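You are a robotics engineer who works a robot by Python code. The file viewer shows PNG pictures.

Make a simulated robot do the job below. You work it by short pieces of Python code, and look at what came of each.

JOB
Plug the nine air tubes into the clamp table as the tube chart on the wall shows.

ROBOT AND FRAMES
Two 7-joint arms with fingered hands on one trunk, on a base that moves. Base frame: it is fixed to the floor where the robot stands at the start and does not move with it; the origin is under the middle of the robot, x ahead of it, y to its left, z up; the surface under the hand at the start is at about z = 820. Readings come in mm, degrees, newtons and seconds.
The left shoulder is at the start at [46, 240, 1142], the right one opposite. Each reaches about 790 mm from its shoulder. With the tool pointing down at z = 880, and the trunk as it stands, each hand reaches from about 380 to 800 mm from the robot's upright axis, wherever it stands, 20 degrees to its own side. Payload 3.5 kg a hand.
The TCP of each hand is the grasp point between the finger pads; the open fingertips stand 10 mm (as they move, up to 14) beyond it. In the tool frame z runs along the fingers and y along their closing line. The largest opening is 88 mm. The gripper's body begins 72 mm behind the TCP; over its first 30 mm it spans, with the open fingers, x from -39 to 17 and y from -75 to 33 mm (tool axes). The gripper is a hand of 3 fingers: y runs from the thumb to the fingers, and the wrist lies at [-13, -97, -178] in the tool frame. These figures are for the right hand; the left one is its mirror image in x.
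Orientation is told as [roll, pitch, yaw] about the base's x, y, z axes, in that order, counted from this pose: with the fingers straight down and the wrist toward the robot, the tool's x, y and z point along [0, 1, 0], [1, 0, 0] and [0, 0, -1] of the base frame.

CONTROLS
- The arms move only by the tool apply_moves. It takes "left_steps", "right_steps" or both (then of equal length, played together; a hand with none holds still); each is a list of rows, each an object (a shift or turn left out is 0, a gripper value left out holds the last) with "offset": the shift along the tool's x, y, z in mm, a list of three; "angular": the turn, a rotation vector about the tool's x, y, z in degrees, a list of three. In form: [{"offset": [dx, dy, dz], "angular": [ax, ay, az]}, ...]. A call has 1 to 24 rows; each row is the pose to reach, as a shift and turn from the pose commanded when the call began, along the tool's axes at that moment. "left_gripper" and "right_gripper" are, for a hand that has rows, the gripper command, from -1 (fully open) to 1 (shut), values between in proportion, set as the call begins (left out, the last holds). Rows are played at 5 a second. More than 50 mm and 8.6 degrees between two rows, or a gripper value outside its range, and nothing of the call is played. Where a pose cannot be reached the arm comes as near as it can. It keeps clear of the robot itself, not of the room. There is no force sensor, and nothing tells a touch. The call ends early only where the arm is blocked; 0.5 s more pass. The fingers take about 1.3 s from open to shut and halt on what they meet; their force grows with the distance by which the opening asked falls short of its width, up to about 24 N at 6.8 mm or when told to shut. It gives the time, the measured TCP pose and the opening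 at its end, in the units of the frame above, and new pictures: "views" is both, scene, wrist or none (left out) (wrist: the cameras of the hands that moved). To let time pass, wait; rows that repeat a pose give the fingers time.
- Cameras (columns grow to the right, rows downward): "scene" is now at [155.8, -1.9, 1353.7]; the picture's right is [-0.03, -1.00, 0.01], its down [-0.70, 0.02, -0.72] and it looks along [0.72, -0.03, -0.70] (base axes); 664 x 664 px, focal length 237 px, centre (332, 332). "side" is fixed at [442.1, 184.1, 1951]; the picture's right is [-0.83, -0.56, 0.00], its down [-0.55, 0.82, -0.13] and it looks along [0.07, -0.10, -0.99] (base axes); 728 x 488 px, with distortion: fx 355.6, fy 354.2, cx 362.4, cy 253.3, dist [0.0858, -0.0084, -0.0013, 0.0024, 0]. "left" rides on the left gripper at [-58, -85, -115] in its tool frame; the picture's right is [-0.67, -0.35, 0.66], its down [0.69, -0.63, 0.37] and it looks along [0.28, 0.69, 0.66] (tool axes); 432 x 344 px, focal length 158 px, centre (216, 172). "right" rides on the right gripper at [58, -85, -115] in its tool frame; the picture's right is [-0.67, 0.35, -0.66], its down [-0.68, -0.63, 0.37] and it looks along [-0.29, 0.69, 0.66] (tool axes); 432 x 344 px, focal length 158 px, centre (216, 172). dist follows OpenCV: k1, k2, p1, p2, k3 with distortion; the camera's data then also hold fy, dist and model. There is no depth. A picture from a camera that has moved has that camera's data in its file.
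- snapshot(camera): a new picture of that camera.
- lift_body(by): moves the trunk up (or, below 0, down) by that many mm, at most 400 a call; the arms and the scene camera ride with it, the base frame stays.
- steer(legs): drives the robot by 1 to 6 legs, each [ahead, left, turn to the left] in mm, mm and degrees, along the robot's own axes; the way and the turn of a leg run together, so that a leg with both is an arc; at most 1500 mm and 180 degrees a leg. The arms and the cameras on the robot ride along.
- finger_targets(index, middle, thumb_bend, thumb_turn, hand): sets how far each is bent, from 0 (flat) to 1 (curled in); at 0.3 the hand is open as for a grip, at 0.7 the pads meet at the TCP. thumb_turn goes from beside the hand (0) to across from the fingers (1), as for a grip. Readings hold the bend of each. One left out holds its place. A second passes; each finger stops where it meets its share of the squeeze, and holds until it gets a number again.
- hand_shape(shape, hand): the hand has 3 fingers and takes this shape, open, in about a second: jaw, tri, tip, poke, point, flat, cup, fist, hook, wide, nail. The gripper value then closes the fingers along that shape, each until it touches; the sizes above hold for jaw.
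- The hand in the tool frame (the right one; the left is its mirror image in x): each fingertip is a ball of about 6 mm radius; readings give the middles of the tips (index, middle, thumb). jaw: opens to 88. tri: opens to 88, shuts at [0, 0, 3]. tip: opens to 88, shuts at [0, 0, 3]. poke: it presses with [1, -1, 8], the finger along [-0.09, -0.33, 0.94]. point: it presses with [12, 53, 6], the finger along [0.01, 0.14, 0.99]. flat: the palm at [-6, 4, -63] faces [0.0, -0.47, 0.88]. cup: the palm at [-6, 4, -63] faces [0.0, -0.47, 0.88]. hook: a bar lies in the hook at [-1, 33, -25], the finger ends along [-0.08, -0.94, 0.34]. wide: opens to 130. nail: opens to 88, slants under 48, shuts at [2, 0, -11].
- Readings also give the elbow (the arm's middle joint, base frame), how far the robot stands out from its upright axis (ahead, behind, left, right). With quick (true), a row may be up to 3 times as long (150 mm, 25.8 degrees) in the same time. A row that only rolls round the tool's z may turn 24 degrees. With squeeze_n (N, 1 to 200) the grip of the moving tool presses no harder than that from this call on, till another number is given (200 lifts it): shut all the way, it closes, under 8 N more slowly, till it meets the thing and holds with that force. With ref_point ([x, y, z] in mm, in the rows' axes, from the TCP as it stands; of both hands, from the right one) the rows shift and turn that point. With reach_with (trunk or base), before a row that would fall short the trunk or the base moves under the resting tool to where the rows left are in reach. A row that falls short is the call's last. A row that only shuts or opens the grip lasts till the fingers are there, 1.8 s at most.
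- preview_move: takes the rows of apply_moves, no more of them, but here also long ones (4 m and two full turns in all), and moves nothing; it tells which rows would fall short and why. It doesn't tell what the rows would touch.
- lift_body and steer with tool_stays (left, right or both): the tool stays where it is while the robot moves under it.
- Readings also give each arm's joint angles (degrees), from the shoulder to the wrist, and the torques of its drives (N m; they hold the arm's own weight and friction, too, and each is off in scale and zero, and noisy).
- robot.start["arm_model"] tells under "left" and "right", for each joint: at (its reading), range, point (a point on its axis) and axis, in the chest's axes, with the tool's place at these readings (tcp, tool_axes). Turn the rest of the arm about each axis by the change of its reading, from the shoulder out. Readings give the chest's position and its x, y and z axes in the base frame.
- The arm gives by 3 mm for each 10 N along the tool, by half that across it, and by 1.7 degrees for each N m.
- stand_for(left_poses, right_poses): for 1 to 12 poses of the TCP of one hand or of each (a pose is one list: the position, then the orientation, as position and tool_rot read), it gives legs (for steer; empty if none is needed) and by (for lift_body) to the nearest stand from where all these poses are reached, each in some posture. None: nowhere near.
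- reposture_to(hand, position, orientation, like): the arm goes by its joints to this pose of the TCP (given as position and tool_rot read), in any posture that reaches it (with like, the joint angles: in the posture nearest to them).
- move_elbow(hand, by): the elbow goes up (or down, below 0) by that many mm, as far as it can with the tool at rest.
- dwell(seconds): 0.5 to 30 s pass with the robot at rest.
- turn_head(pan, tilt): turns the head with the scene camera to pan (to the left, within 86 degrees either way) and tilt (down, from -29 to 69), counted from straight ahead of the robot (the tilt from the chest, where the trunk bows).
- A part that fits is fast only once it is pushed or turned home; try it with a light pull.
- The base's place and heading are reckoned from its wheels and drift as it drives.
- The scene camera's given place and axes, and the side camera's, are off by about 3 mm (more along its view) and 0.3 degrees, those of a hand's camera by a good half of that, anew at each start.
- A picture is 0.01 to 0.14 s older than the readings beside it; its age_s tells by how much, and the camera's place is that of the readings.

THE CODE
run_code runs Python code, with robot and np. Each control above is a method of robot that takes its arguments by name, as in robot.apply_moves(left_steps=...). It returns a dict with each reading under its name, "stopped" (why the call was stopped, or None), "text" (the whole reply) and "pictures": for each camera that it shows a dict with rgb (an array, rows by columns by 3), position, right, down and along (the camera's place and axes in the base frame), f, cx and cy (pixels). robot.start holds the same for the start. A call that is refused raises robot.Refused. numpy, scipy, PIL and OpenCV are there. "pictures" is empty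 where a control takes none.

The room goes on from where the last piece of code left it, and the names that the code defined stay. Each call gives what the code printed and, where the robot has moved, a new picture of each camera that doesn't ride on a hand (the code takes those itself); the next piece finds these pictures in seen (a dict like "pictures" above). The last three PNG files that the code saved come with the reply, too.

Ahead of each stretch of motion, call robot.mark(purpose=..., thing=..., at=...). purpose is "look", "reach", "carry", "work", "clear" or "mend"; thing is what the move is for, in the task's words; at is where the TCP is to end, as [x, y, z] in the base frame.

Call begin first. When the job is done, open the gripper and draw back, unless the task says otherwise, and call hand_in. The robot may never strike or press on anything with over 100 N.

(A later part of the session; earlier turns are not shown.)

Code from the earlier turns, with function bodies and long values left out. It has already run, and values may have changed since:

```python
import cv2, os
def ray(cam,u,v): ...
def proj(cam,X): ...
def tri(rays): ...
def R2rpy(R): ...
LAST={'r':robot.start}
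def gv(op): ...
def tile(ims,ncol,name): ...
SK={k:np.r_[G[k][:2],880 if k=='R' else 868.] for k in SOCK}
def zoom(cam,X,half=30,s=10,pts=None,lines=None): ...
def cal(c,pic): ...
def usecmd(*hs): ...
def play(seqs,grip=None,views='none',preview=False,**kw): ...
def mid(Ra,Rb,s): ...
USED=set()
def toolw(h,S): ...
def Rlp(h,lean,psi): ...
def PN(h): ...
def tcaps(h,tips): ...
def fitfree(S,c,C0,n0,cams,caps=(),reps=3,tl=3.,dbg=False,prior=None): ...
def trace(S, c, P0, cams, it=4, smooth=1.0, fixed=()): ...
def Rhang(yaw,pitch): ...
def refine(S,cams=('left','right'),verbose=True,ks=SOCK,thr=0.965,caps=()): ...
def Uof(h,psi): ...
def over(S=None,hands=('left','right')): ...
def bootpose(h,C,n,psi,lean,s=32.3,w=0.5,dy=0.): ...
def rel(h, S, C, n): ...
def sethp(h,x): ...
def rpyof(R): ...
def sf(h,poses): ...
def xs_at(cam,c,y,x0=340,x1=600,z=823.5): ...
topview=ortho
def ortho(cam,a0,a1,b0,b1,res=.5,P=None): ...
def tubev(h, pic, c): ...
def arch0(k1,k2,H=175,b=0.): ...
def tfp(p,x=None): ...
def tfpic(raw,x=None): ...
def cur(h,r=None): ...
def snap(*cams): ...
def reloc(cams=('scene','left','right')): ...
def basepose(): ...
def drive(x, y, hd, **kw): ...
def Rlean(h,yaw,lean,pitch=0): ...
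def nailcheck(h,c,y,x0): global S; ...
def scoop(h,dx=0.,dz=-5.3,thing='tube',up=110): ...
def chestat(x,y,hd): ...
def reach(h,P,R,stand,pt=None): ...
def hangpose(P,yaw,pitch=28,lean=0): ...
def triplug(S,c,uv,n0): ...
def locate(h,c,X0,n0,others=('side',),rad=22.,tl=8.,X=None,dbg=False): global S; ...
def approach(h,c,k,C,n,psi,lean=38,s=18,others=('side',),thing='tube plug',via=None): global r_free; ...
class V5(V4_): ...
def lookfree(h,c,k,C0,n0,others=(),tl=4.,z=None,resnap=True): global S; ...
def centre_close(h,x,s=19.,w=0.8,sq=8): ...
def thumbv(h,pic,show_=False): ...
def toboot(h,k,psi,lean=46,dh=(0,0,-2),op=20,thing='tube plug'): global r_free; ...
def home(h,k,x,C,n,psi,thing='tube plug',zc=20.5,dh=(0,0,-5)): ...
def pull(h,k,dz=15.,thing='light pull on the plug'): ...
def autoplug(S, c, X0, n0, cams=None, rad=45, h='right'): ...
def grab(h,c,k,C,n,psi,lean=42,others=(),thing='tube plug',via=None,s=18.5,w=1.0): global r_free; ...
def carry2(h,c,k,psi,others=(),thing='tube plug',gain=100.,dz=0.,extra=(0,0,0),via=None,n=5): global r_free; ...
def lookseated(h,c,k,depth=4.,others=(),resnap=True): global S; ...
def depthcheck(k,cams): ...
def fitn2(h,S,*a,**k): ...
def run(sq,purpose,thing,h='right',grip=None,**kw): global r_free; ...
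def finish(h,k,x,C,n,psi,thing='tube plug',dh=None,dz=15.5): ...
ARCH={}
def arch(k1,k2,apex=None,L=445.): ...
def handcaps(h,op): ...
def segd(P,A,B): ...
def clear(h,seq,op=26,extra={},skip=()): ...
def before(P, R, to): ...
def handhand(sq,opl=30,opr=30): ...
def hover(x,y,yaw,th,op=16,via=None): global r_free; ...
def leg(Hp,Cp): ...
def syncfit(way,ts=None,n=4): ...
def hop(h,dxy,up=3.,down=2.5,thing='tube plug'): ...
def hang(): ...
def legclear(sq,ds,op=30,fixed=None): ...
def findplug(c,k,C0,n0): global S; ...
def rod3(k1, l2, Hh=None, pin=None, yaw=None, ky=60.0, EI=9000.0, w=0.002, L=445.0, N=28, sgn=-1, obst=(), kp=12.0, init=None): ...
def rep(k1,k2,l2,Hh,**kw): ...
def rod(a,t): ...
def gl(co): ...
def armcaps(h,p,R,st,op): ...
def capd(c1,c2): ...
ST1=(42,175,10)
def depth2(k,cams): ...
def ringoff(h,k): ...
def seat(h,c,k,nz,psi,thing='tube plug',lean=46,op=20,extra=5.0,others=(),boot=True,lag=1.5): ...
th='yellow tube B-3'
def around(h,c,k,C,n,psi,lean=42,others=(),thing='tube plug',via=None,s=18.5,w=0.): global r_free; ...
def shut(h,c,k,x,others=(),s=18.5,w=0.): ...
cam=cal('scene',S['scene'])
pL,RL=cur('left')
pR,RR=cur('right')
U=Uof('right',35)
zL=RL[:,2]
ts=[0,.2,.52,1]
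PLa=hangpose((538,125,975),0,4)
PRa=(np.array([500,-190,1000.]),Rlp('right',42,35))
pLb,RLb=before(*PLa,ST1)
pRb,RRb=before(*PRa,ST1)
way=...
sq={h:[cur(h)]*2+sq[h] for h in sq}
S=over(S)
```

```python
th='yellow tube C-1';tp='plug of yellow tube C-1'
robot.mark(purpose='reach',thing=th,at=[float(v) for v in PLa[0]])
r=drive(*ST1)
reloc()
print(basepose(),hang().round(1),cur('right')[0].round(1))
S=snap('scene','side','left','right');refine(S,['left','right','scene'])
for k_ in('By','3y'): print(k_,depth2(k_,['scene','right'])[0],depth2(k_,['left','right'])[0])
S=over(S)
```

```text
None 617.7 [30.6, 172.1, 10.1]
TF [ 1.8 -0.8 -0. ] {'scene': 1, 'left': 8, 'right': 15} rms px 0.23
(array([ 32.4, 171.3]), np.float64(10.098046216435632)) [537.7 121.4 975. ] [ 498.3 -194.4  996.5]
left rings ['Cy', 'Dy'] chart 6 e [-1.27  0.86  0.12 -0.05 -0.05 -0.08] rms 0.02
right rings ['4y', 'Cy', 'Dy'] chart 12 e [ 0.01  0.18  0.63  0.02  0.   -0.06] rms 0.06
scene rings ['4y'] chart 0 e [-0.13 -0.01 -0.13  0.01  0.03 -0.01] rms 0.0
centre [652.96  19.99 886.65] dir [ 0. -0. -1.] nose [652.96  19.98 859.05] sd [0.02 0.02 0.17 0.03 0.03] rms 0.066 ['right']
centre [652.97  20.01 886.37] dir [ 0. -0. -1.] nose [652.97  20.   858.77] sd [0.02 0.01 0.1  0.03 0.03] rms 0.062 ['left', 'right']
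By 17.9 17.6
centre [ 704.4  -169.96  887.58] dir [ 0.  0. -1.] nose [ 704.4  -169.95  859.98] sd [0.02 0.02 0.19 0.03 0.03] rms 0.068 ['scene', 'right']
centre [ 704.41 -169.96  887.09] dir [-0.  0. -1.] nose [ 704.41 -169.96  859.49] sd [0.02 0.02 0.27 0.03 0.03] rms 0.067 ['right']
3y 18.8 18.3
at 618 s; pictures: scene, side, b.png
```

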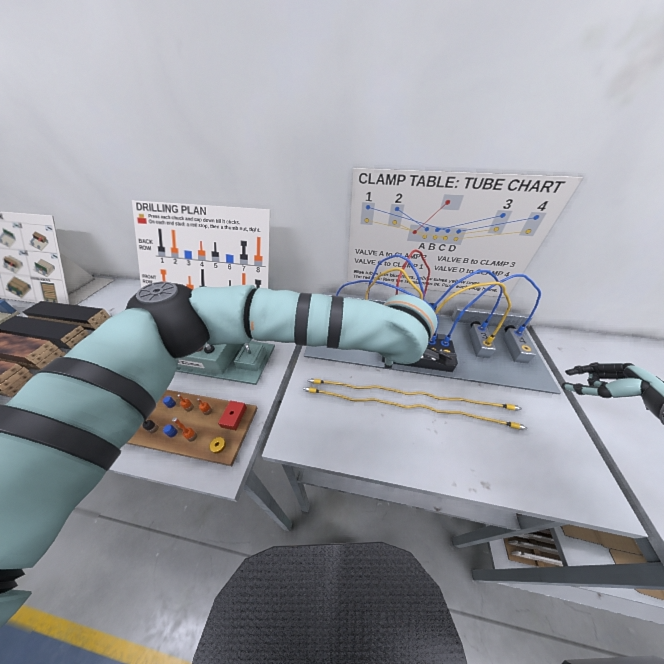

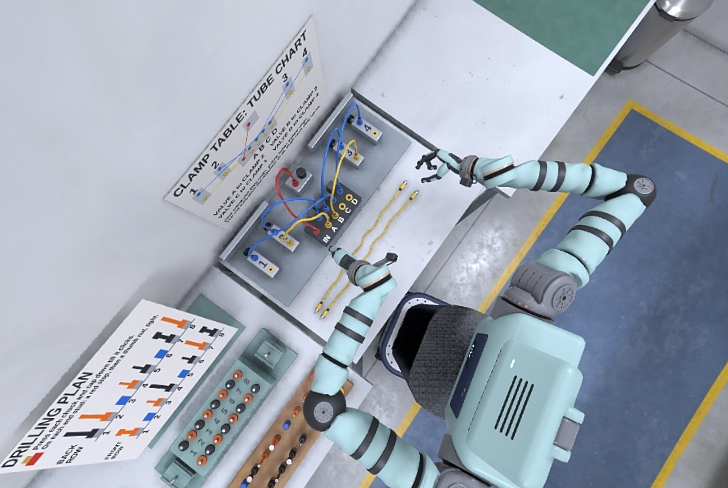

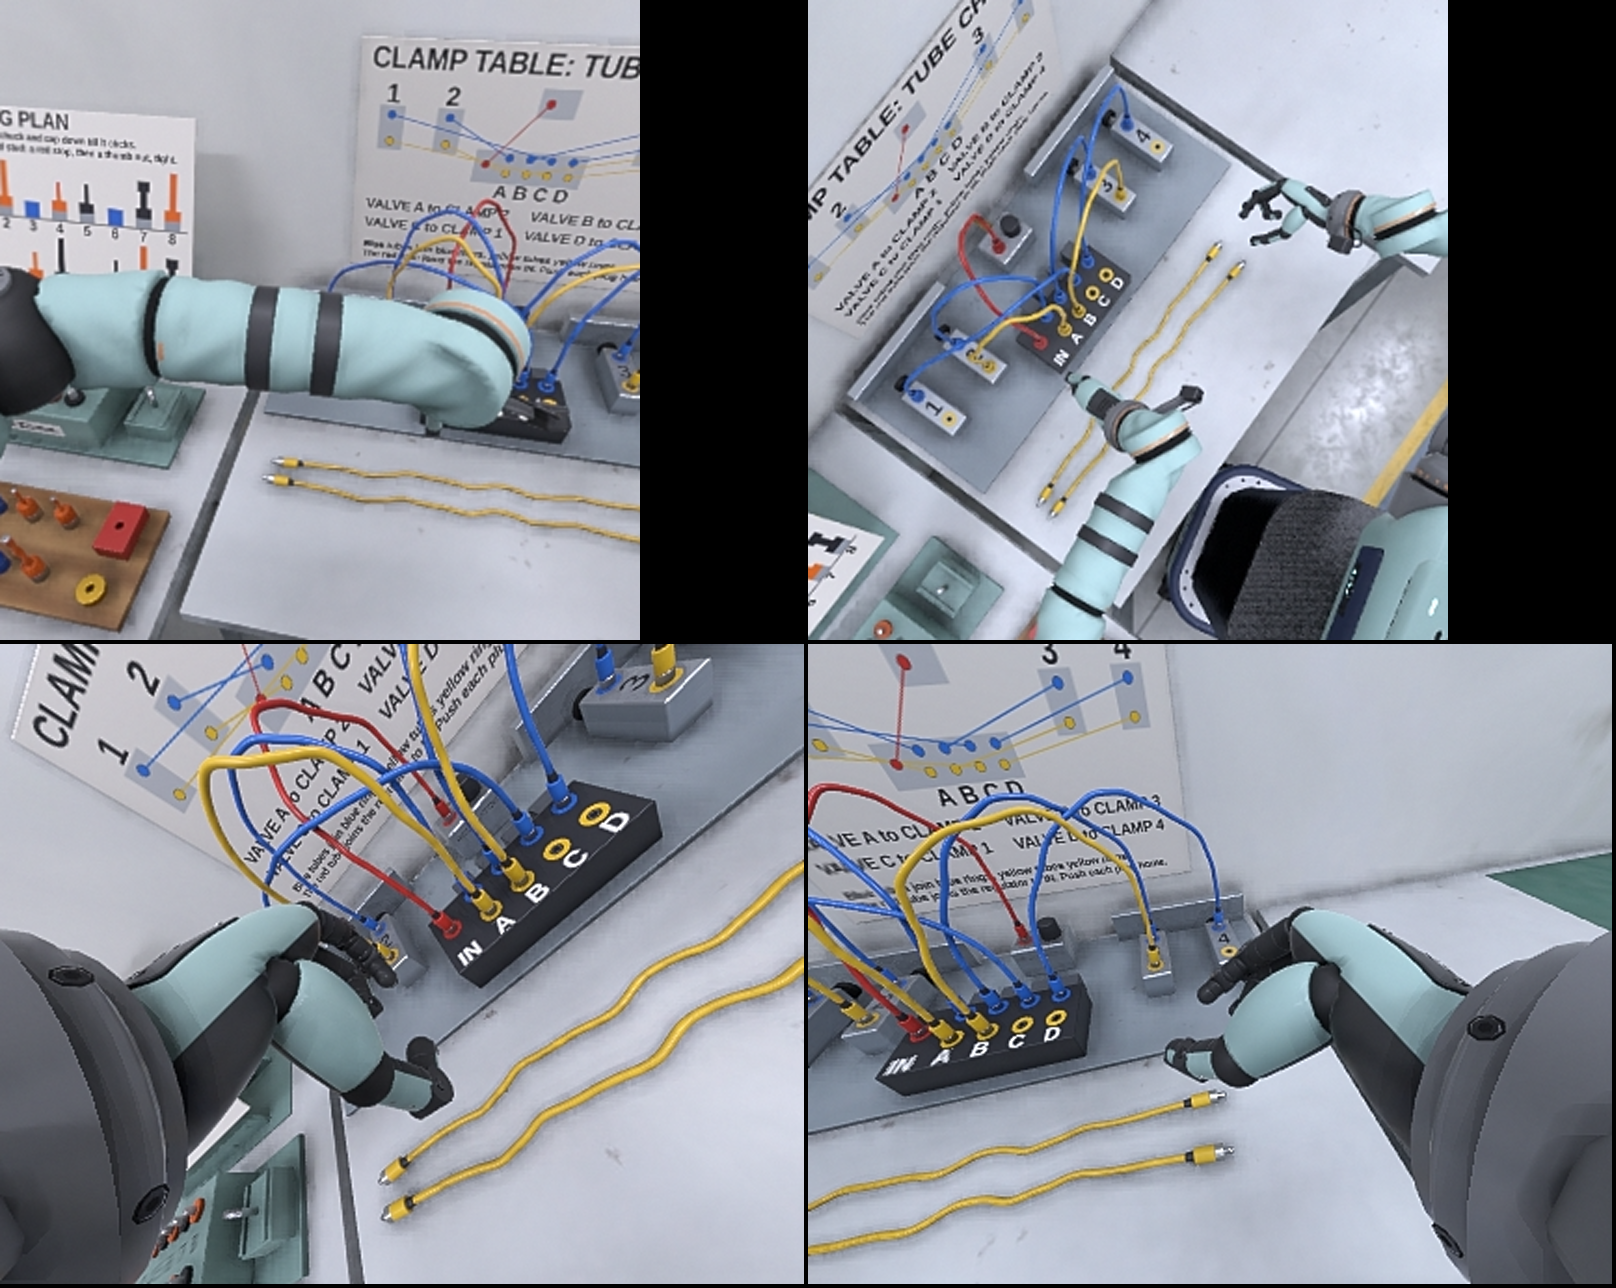

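```python
print(LAST['r']['time_s'], sorted(USED), basepose(), hang().round(1))
S=snap('scene','side','left','right');refine(S,['left','right','scene'],verbose=False)
cam=cal('left',S['left'])
for y in (125,115,108,104,100,95,88): print(y,xs_at(cam,'y',y,470,580),xs_at(cal('scene',S['scene']),'y',y,470,580))
tile([topview(cal('scene',S['scene']),440,600,-260,340,z=826),topview(cam,440,600,-260,340,z=826),topview(cal('right',S['right']),440,600,-260,340,z=826)],1,'a.png')
```

```text
617.7 ['1b', '2b', '2y', '3b', '3y', '4b', 'Ab', 'Ay', 'Bb', 'By', 'Cb', 'Db', 'IN', 'R'] (array([ 32.4, 171.3]), np.float64(10.098046216435632)) [537.7 121.4 975. ]
125 [507.3, 546.4] [507.9, 546.4]
115 [505.9, 545.2] [506.4, 545.9]
108 [505.1, 544.5] [505.8, 544.9]
104 [504.9, 544.0] [505.5, 544.1]
100 [504.8, 543.7] [505.1, 543.8]
95 [504.6, 543.4] [504.8, 543.9]
88 [504.0, 542.9] [504.8, 543.3]
at 618 s; pictures: a.png
```

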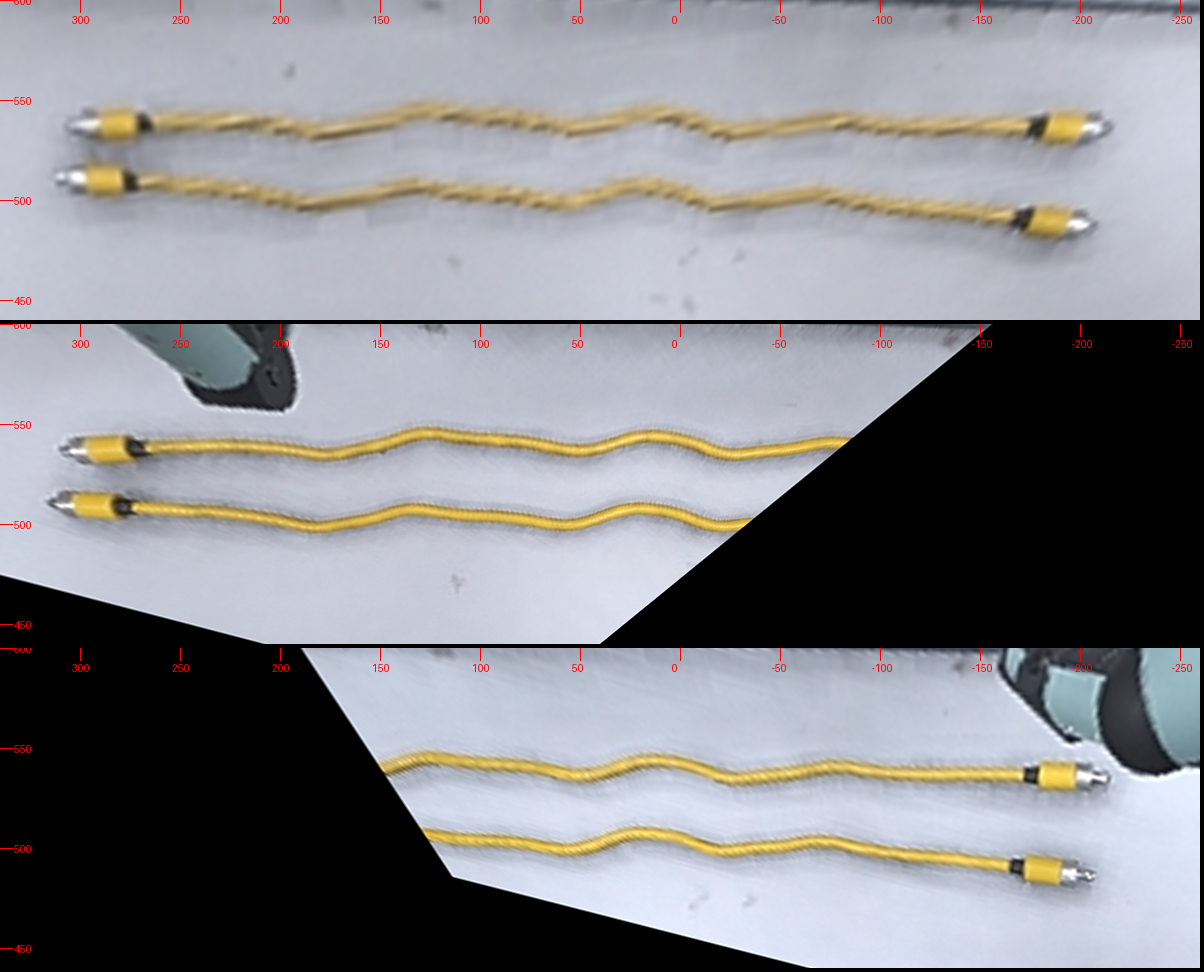

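```python
out={}
for k_ in('By','Ay'):
    P0=ARCH[k_][3:-3];P0=P0[np.r_[True,np.linalg.norm(np.diff(P0,axis=0),axis=1)>1]]
    P,sn=trace(S,'y',P0,['side','left','right','scene'],fixed=(0,-1));out[k_]=P
    print(k_,[(p.round(0).astype(int).tolist(),s_) for p,s_ in zip(P[::2],sn[::2])])
ims=[]
for c in('left','right','side','scene'):
    cam=cal(c,S[c]);im=cv2.resize(np.asarray(cam['rgb']).astype(np.uint8),None,fx=2,fy=2,interpolation=cv2.INTER_CUBIC)
    for P in out.values():
        for u in proj(cam,P): cv2.circle(im,(int(u[0]*2),int(u[1]*2)),2,(255,0,255),-1)
    if c=='side': im=im[160:700,440:900]
    if c=='scene': im=im[400:900,640:1140]
    ims.append(im)
tile(ims,2,'a.png')
```

```text
By [([653, 20, 896], ''), ([652, 22, 929], 'si le ri '), ([655, 21, 956], 'si le ri '), ([659, 15, 980], 'si le ri '), ([662, 9, 1001], 'le ri sc '), ([661, 3, 1020], 'le ri sc '), ([662, -5, 1037], 'si le ri sc '), ([667, -20, 1050], 'si ri sc '), ([674, -41, 1060], 'si ri sc '), ([681, -65, 1064], 'si ri sc '), ([687, -88, 1066], 'si ri sc '), ([691, -107, 1064], 'si ri sc '), ([695, -122, 1054], 'si ri sc '), ([700, -134, 1038], 'si ri sc '), ([704, -148, 1022], 'si ri sc '), ([706, -161, 1006], 'ri sc '), ([706, -168, 987], 'ri sc '), ([706, -170, 962], 'si ri sc '), ([705, -171, 932], 'si ri sc '), ([704, -171, 896], 'si ri sc ')]
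Ay [([654, 55, 896], 'le '), ([651, 54, 930], 'si le ri '), ([647, 53, 960], 'si le ri '), ([644, 55, 987], 'si le ri '), ([644, 56, 1011], 'si le ri '), ([647, 57, 1032], 'si le '), ([650, 64, 1050], 'si le sc '), ([653, 78, 1063], 'si le sc '), ([658, 93, 1075], 'si le sc '), ([665, 103, 1085], 'si le sc '), ([673, 113, 1090], 'si le sc '), ([679, 126, 1086], 'si le sc '), ([686, 142, 1074], 'si le sc '), ([693, 157, 1055], 'si le sc '), ([700, 168, 1032], 'si le '), ([707, 175, 1005], 'si sc '), ([711, 175, 975], ''), ([713, 173, 945], 'si '), ([715, 171, 912], 'si ri ')]
at 618 s; pictures: a.png
```

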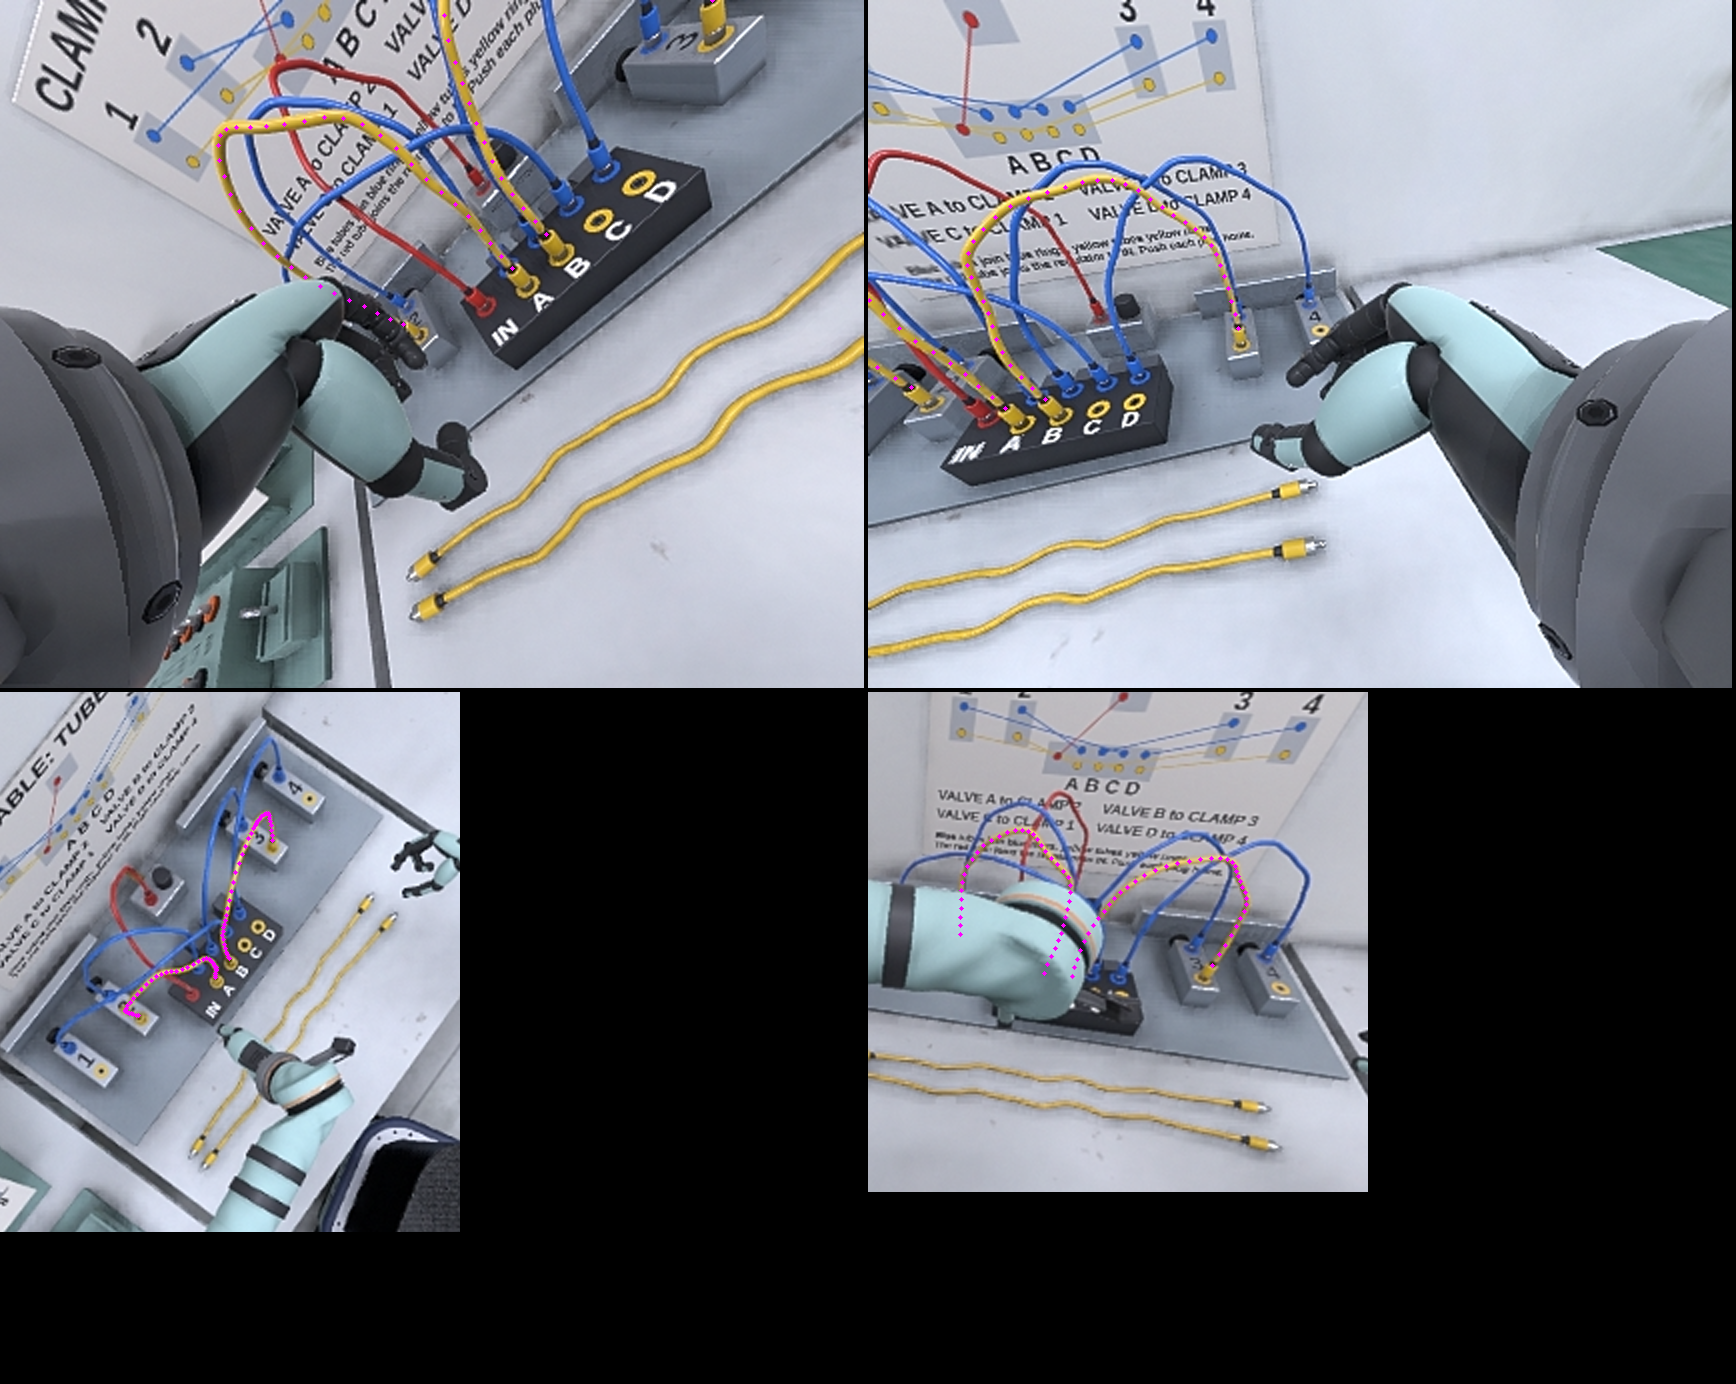

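```python
lg=lambda k_:SK[k_]+np.array([[0,0,z] for z in (0,9,18)])
ARCH['By']=np.vstack([lg('By'),out['By'],lg('3y')[::-1]]);ARCH['Ay']=np.vstack([lg('Ay'),out['Ay'],lg('2y')[::-1]])
r=hover(543.8,101,-4,th,op=16)
nailcheck('left','y',101,543.8)
```

```text
t 619.2 stopped None chest [52.5, 171.7, 1142.3]
left [542.9, 105.1, 821.2] [0.1, 0.3, -3.8] open 15.6 tips [[-2.3, 14.3, -9.9], [8.2, -2.8, -39.1], [-2.2, -14.4, -10.4]] elb [360.4, 392.2, 1069.3] q [86.5, 6.3, -84.8, 75.9, 63.7, -83.3, 109.1]
right [495.4, -190.9, 998.2] [48.3, 0.1, -34.7] open 26.8 tips [[-0.7, 18.9, 2.9], [-6.7, -2.2, -39.9], [-0.5, -19.9, 3.3]] elb [64.0, -351.8, 1132.0] q [-49.3, 73.1, 47.6, 131.9, 66.4, -37.9, 103.9]
left gap 28.7
tips [557.8 102.3 830.2] [529.2 104.3 830.8] track [-1.3  3.1  0.1]
101 b [] y [544.4]
94 b [] y [543.9]
87 b [] y [543.5]
79 b [] y [542.8]
at 619 s; pictures: scene, side, a.png
```

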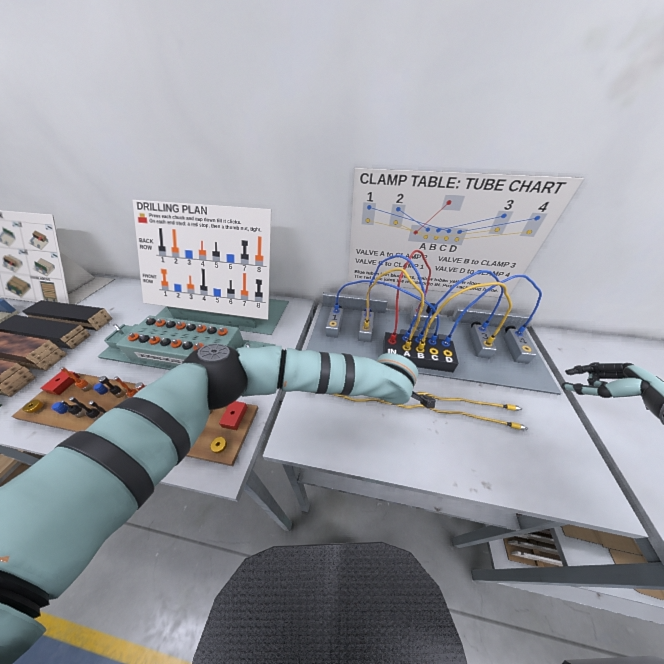

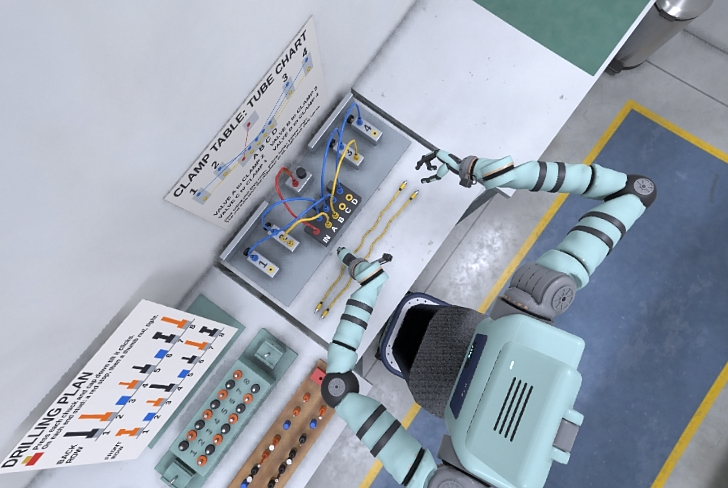

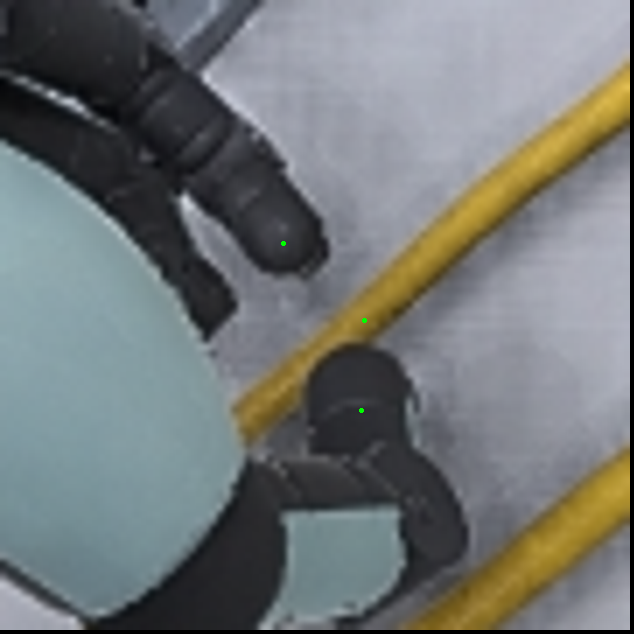

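```python
r=scoop('left',dx=1.3,dz=-5.3,thing=th,up=38)
S=snap('left');cam=cal('left',S['left']);tile([zoom(cam,hang(),70,5)],1,'a.png');print(hang())
```

```text
t 620.1 None pos [544.2, 106.2, 815.6] cmd [546.2 102.4 815. ] F [-0.1 -0.3  1.5] gap 28.3 [[-2.3, 14.3, -9.9], [8.2, -2.8, -39.1], [-2.7, -14.0, -11.1]]
t 621.5 None pos [544.4, 106.3, 815.8] cmd [546.2 102.4 815. ] F [-0.3  0.7  2.3] gap 14.6 [[-3.5, 6.1, -9.6], [8.2, -2.7, -40.3], [-2.3, -8.3, -11.4]]
0.2 [[-3.5, 6.1, -9.6], [8.2, -2.7, -47.9], [-2.3, -8.3, -11.4]] 14.6 [367.1, 394.0, 1088.9]
[546.1 104.5 864.5]
at 623 s; pictures: scene, side, a.png
```

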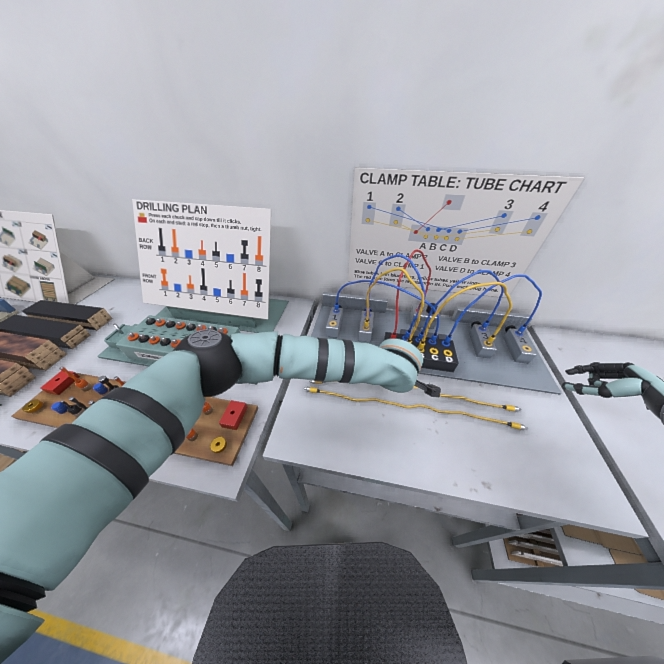

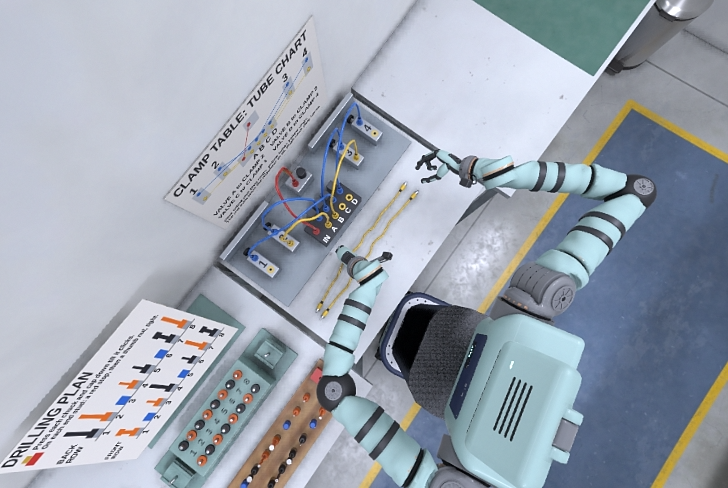

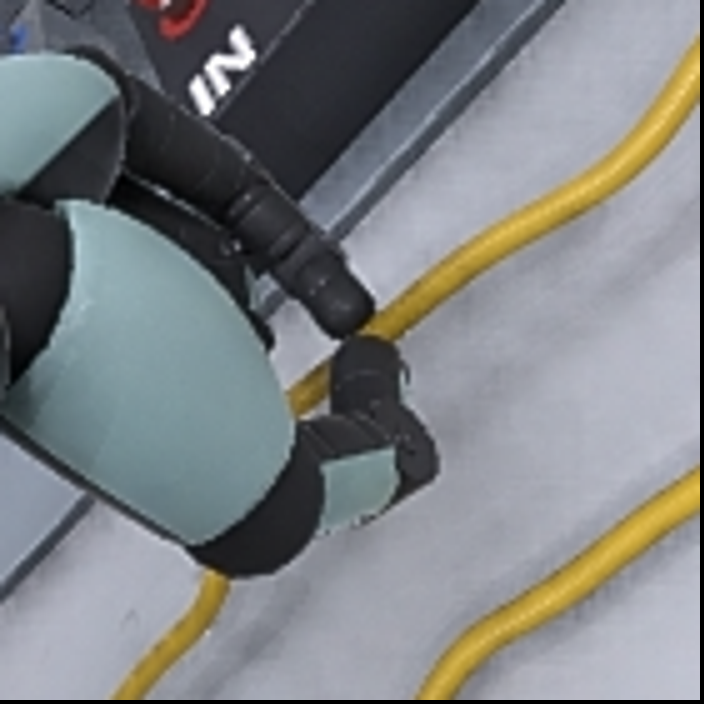

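```python
usecmd('left','right')
k='Cy';psi=35
C0=SK[k]+[-7,-5,43];dR=np.array([0,-102,-260.]);dL=np.array([-5,111,-124.]);n0=np.array([0,-.1,-.99]);n0/=np.linalg.norm(n0)
H=C0-dR;print('H',H)
pR,RR=cur('right')
pg,Rg,W=bootpose('right',C0,n0,psi,42,s=18,w=42);print(pg,W)
way={'left':[hangpose((548,100,975),-3,3),hangpose((553,92,1095),0,12),hangpose((578,85,1168),3,24),hangpose(H+[-14,0,4],4,29),hangpose(H,4,30)],
     'right':[(pR+[0,0,0],RR),(pR+[2,2,0],RR),(pR+[12,12,-5],mid(RR,Rg,.2)),(np.array([570,-118,955.]),mid(RR,Rg,.7)),(pg,Rg)]}
ts=[0,.17,.36,.56,.8,1]
sq=syncfit(way,ts,16);print(len(sq['left']))
print(play(sq,preview=True)['text'][:300])
clear('left',sq['left'],6);clear('right',sq['right'],32);handhand(sq,4,32)
for i in range(len(sq['left'])):
    Hh=sq['left'][i][0]+sq['left'][i][1]@PN('left');p,R=sq['right'][i];L=leg(Hh,Hh+dR)
    print(i,Hh.round(0),p.round(0),int(min(segd(L,p+R@A,p+R@B).min()-r_-4 for A,B,r_ in handcaps('right',32))))
L1,L2=leg(H,H+dR),leg(H,H+dL)
print({k_:[round(float(np.linalg.norm(L[:,None]-P[None],axis=2).min())) for L in(L1,L2)] for k_,P in ARCH.items()})
```

```text
H [ 644.7   81.  1171.7]
[619.3 -56.7 918.1] [ 0.6  0.8 -0.1]
16
every row is in reach
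left fingertips at the last pose, as now bent (base frame): [[649.0, 85.0, 1174.0], [622.0, 95.0, 1203.0], [636.0, 85.0, 1168.0]]
right fingertips at the last pose, as now bent (base frame): [[634.0, -61.0, 918.0], [595.0, -76.0, 943.0], [602.0, -39.0, 916.0]]
left clearance (mm,row,part) {'R': (85.0, 0.3, 6), 'Ab': (100.2, 16, 2), 'Ay': (66.1, 16, 0), 'Bb': (123.7, 1, 4), 'Cb': (108.2, 3.3, 6), 'Db': (171.7, 0.3, 4), 'By': (93.8, 1.3, 4)}
right clearance (mm,row,part) {'R': (144.9, 16, 0), 'Ab': (121.7, 16, 0), 'Ay': (99.1, 16, 0), 'Bb': (87.0, 16, 2), 'Cb': (59.6, 16, 2), 'Db': (39.9, 16, 2), 'By': (71.0, 16, 0)}
hand-hand (144.4, 13, 9, 9)
0 [546. 101. 891.] [ 498. -194.  996.] 265
1 [547. 101. 935.] [ 498. -194.  996.] 244
2 [548. 100. 979.] [ 498. -194.  996.] 226
3 [ 549.   98. 1024.] [ 499. -194.  996.] 209
4 [ 551.   94. 1069.] [ 500. -193.  996.] 194
5 [ 554.   91. 1104.] [ 501. -192.  996.] 183
6 [ 561.   89. 1136.] [ 503. -190.  995.] 175
7 [ 571.   86. 1160.] [ 507. -186.  993.] 169
8 [ 582.   85. 1169.] [ 513. -180.  990.] 164
9 [ 598.   83. 1173.] [ 526. -166.  982.] 150
10 [ 615.   82. 1175.] [ 546. -145.  970.] 131
11 [ 629.   81. 1176.] [ 566. -123.  958.] 108
12 [ 636.   81. 1176.] [ 583. -103.  946.] 87
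13 [ 642.   81. 1174.] [599. -82. 934.] 65
14 [ 644.   81. 1173.] [613. -65. 923.] 45
15 [ 645.   81. 1172.] [619. -57. 918.] 35
{'R': [88, 114], 'Ab': [88, 122], 'Ay': [65, 64], 'Bb': [52, 176], 'Cb': [43, 86], 'Db': [53, 227], 'By': [18, 160]}
at 623 s; pictures: scene, side
```

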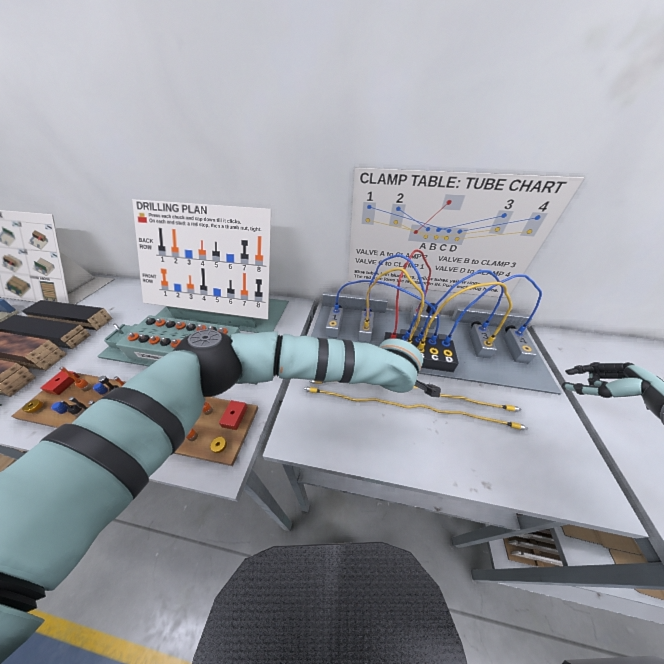

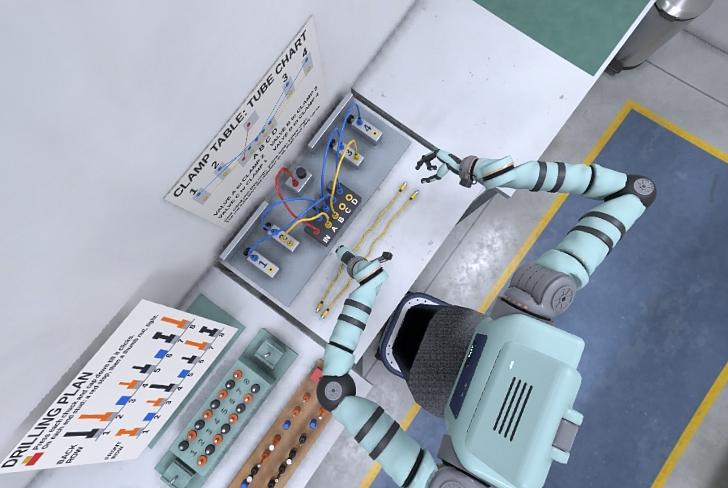

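```python
usecmd('left','right')
H=np.array([638.,81,1171.5])
way['left'][3]=hangpose(H+[-12,0,4],4,29);way['left'][4]=hangpose(H,4,30)
sq=syncfit(way,ts,20)
r=run(sq,'carry',th,h='left',grip={'right':gv(32)})
C,n=findplug('y',k,C0,n0)
if C is not None: C,n=findplug('y',k,C,n)
S=over(S)
```

```text
t 627.9 stopped None chest [54.0, 172.9, 1140.5]
left [644.1, 87.2, 1163.0] [-0.1, -29.7, 4.2] open 0.1 tips [[-3.5, 6.1, -9.6], [8.2, -2.7, -47.9], [-2.3, -8.3, -11.4]] elb [349.1, 354.5, 1242.0] q [118.4, 8.9, -72.0, 66.0, 68.7, -95.0, 109.5]
right [617.7, -52.6, 918.5] [43.4, -3.1, -35.2] open 32.0 tips [[-0.4, 21.8, 3.3], [-6.7, -2.2, -39.9], [0.0, -22.8, 2.7]] elb [256.4, -310.4, 1032.1] q [18.6, 70.2, -19.1, 122.5, 40.1, -67.0, 133.7]
left gap 14.6
tri [647.7  18.8 886.5] [0.1 0.1] ['left', 'right']
centre [651.6   20.32 887.02] dir [-0.03 -0.03 -1.  ] nose [650.72  19.46 859.45] sd [0.1  0.05 0.1  0.13 0.29] rms 0.055 ['left', 'right']
plug - socket [-0.1 36.3 18.3] from hanger [  12.   -64.1 -285.2]
w,y,s,lean,yaw [ 78.2 -16.4  44.2  44.5  -4. ]
tri [649.5  54.6 883.8] [1.5 2.  1.6] ['scene', 'left', 'right']
centre [652.87  55.4  886.72] dir [ 0.03  0.01 -1.  ] nose [653.59  55.76 859.14] sd [0.07 0.05 0.08 0.14 0.21] rms 0.054 ['scene', 'left', 'right']
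plug - socket [ 1.1 71.4 18. ] from hanger [  13.2  -29.  -285.5]
w,y,s,lean,yaw [105.5 -35.9  50.   48.5  -2.7]
at 629 s; pictures: scene, side, a.png, b.png
```

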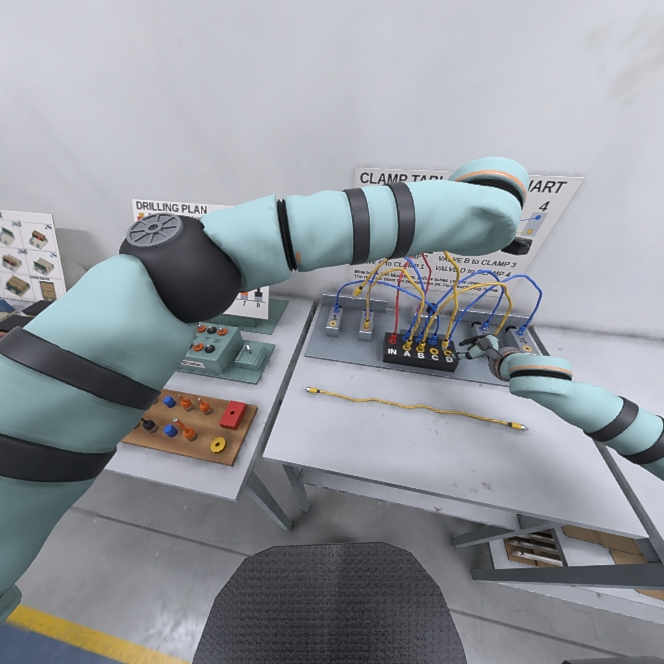

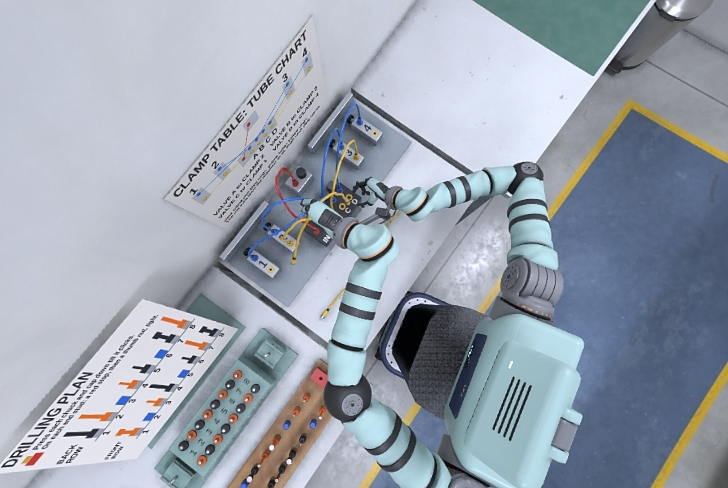

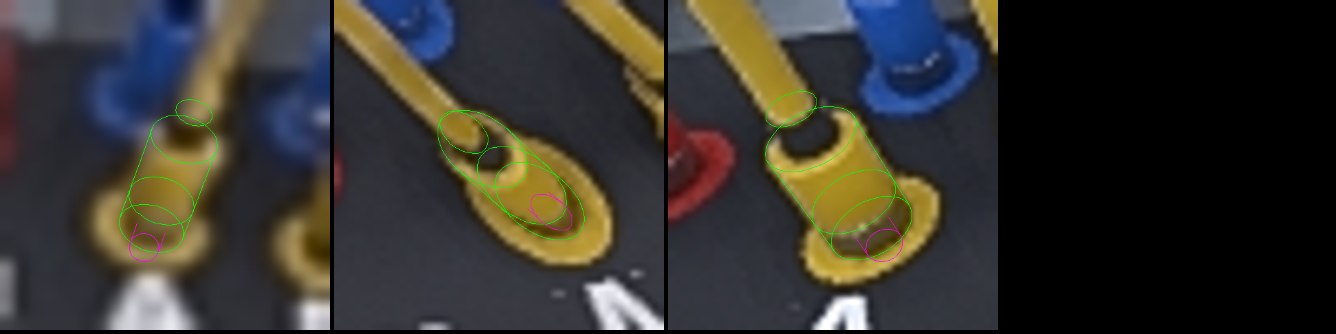

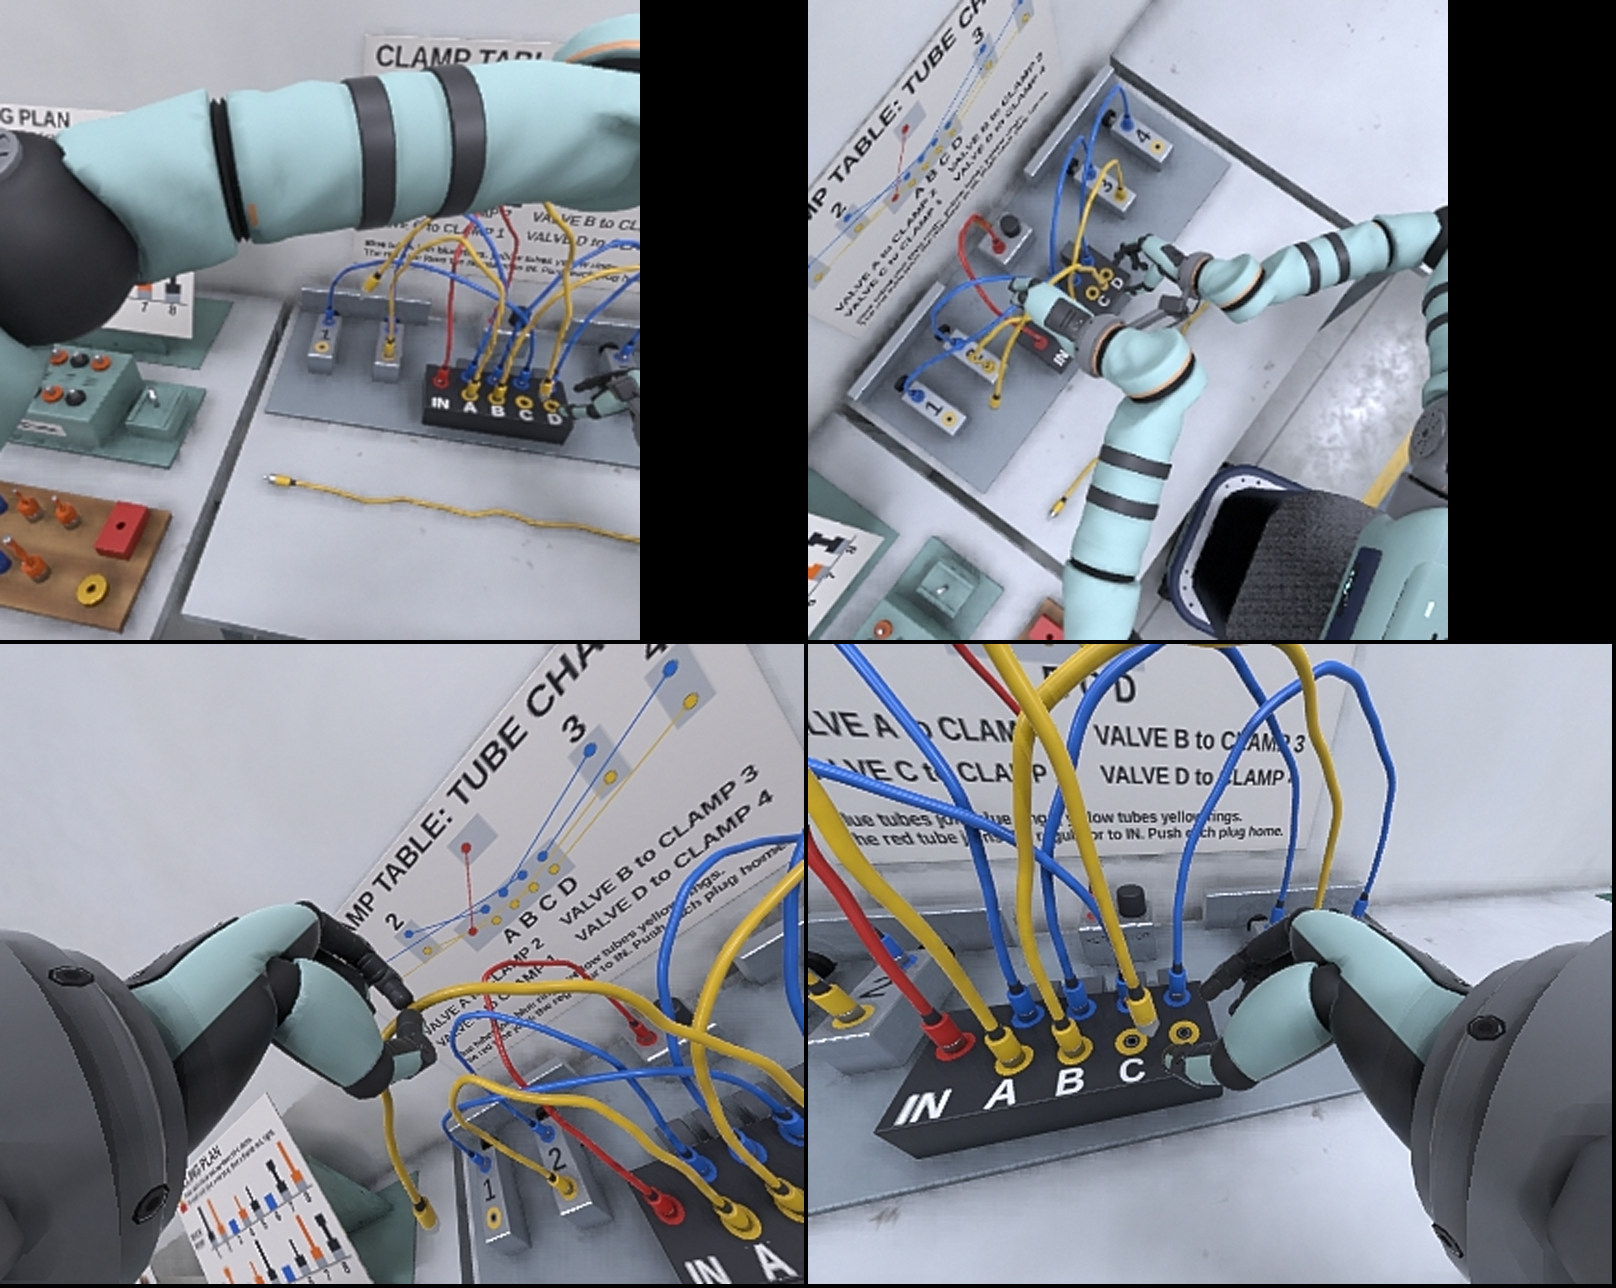

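```python
S=snap('scene','side','left','right');refine(S,['left','right','scene'],verbose=False)
X,e=tri([ray(cal('right',S['right']),180,196.5),ray(cal('scene',S['scene']),446,344)]);print(X,e)
p_,R_=toolw('right',S);caps=[(p_+R_@A,p_+R_@B,rr) for A,B,rr in tcaps('right',LAST['r']['right_fingertips'])]
C,n,ims=fitfree(S,'y',X+[0,0,1.5],n0,['right','scene','side'],caps,tl=8);tile([cv2.resize(i,(400,400)) for i in ims],3,'a.png')
print('plug - socket',(C-SK[k]).round(1),'from hanger',(C-hang()).round(1));rel('right',S,C,n)
```

```text
[632.7 -26.9 919.1] [np.float64(0.2760970536995925), np.float64(0.27609705369940224)]
centre [637.17 -26.24 917.33] dir [-0.01 -0.14 -0.99] nose [637.   -30.03 889.99] sd [0.1  0.02 0.11 0.09 0.18] rms 0.055 ['right', 'scene', 'side']
plug - socket [-14.6 -10.2  48.6] from hanger [  -2.4 -110.7 -254.9]
w,y,s,lean,yaw [30.4 -1.2 13.5 40.4  0.8]
at 629 s; pictures: a.png
```

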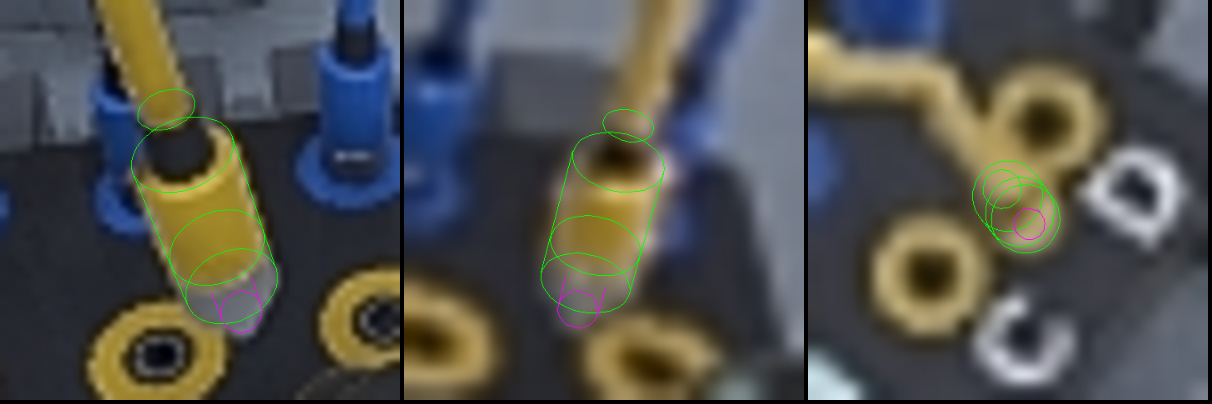

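```python
C=C+[.8,0,-1.]
C2,n2,x=around('right','y',k,C,n,psi,others=('scene',),thing=tp,w=0.)
```

```text
elbow [286.3, -288.0, 1014.2]
centre [640.46 -26.06 916.31] dir [ 0.03 -0.12 -0.99] nose [641.2  -29.29 888.91] sd [0.06 0.03 0.05 0.08 0.22] rms 0.061 ['right', 'scene']
nose-socket [-10.53 -13.27  20.16] top [-11.5  -9.   56.5] pinch [-14.66 -10.53  49.76] track [-0.91 -0.48  0.99]
w,y,s,lean,yaw [ 2.5  2.3 19.5 43.9  1. ]
at 630 s; pictures: scene, side, a.png
```

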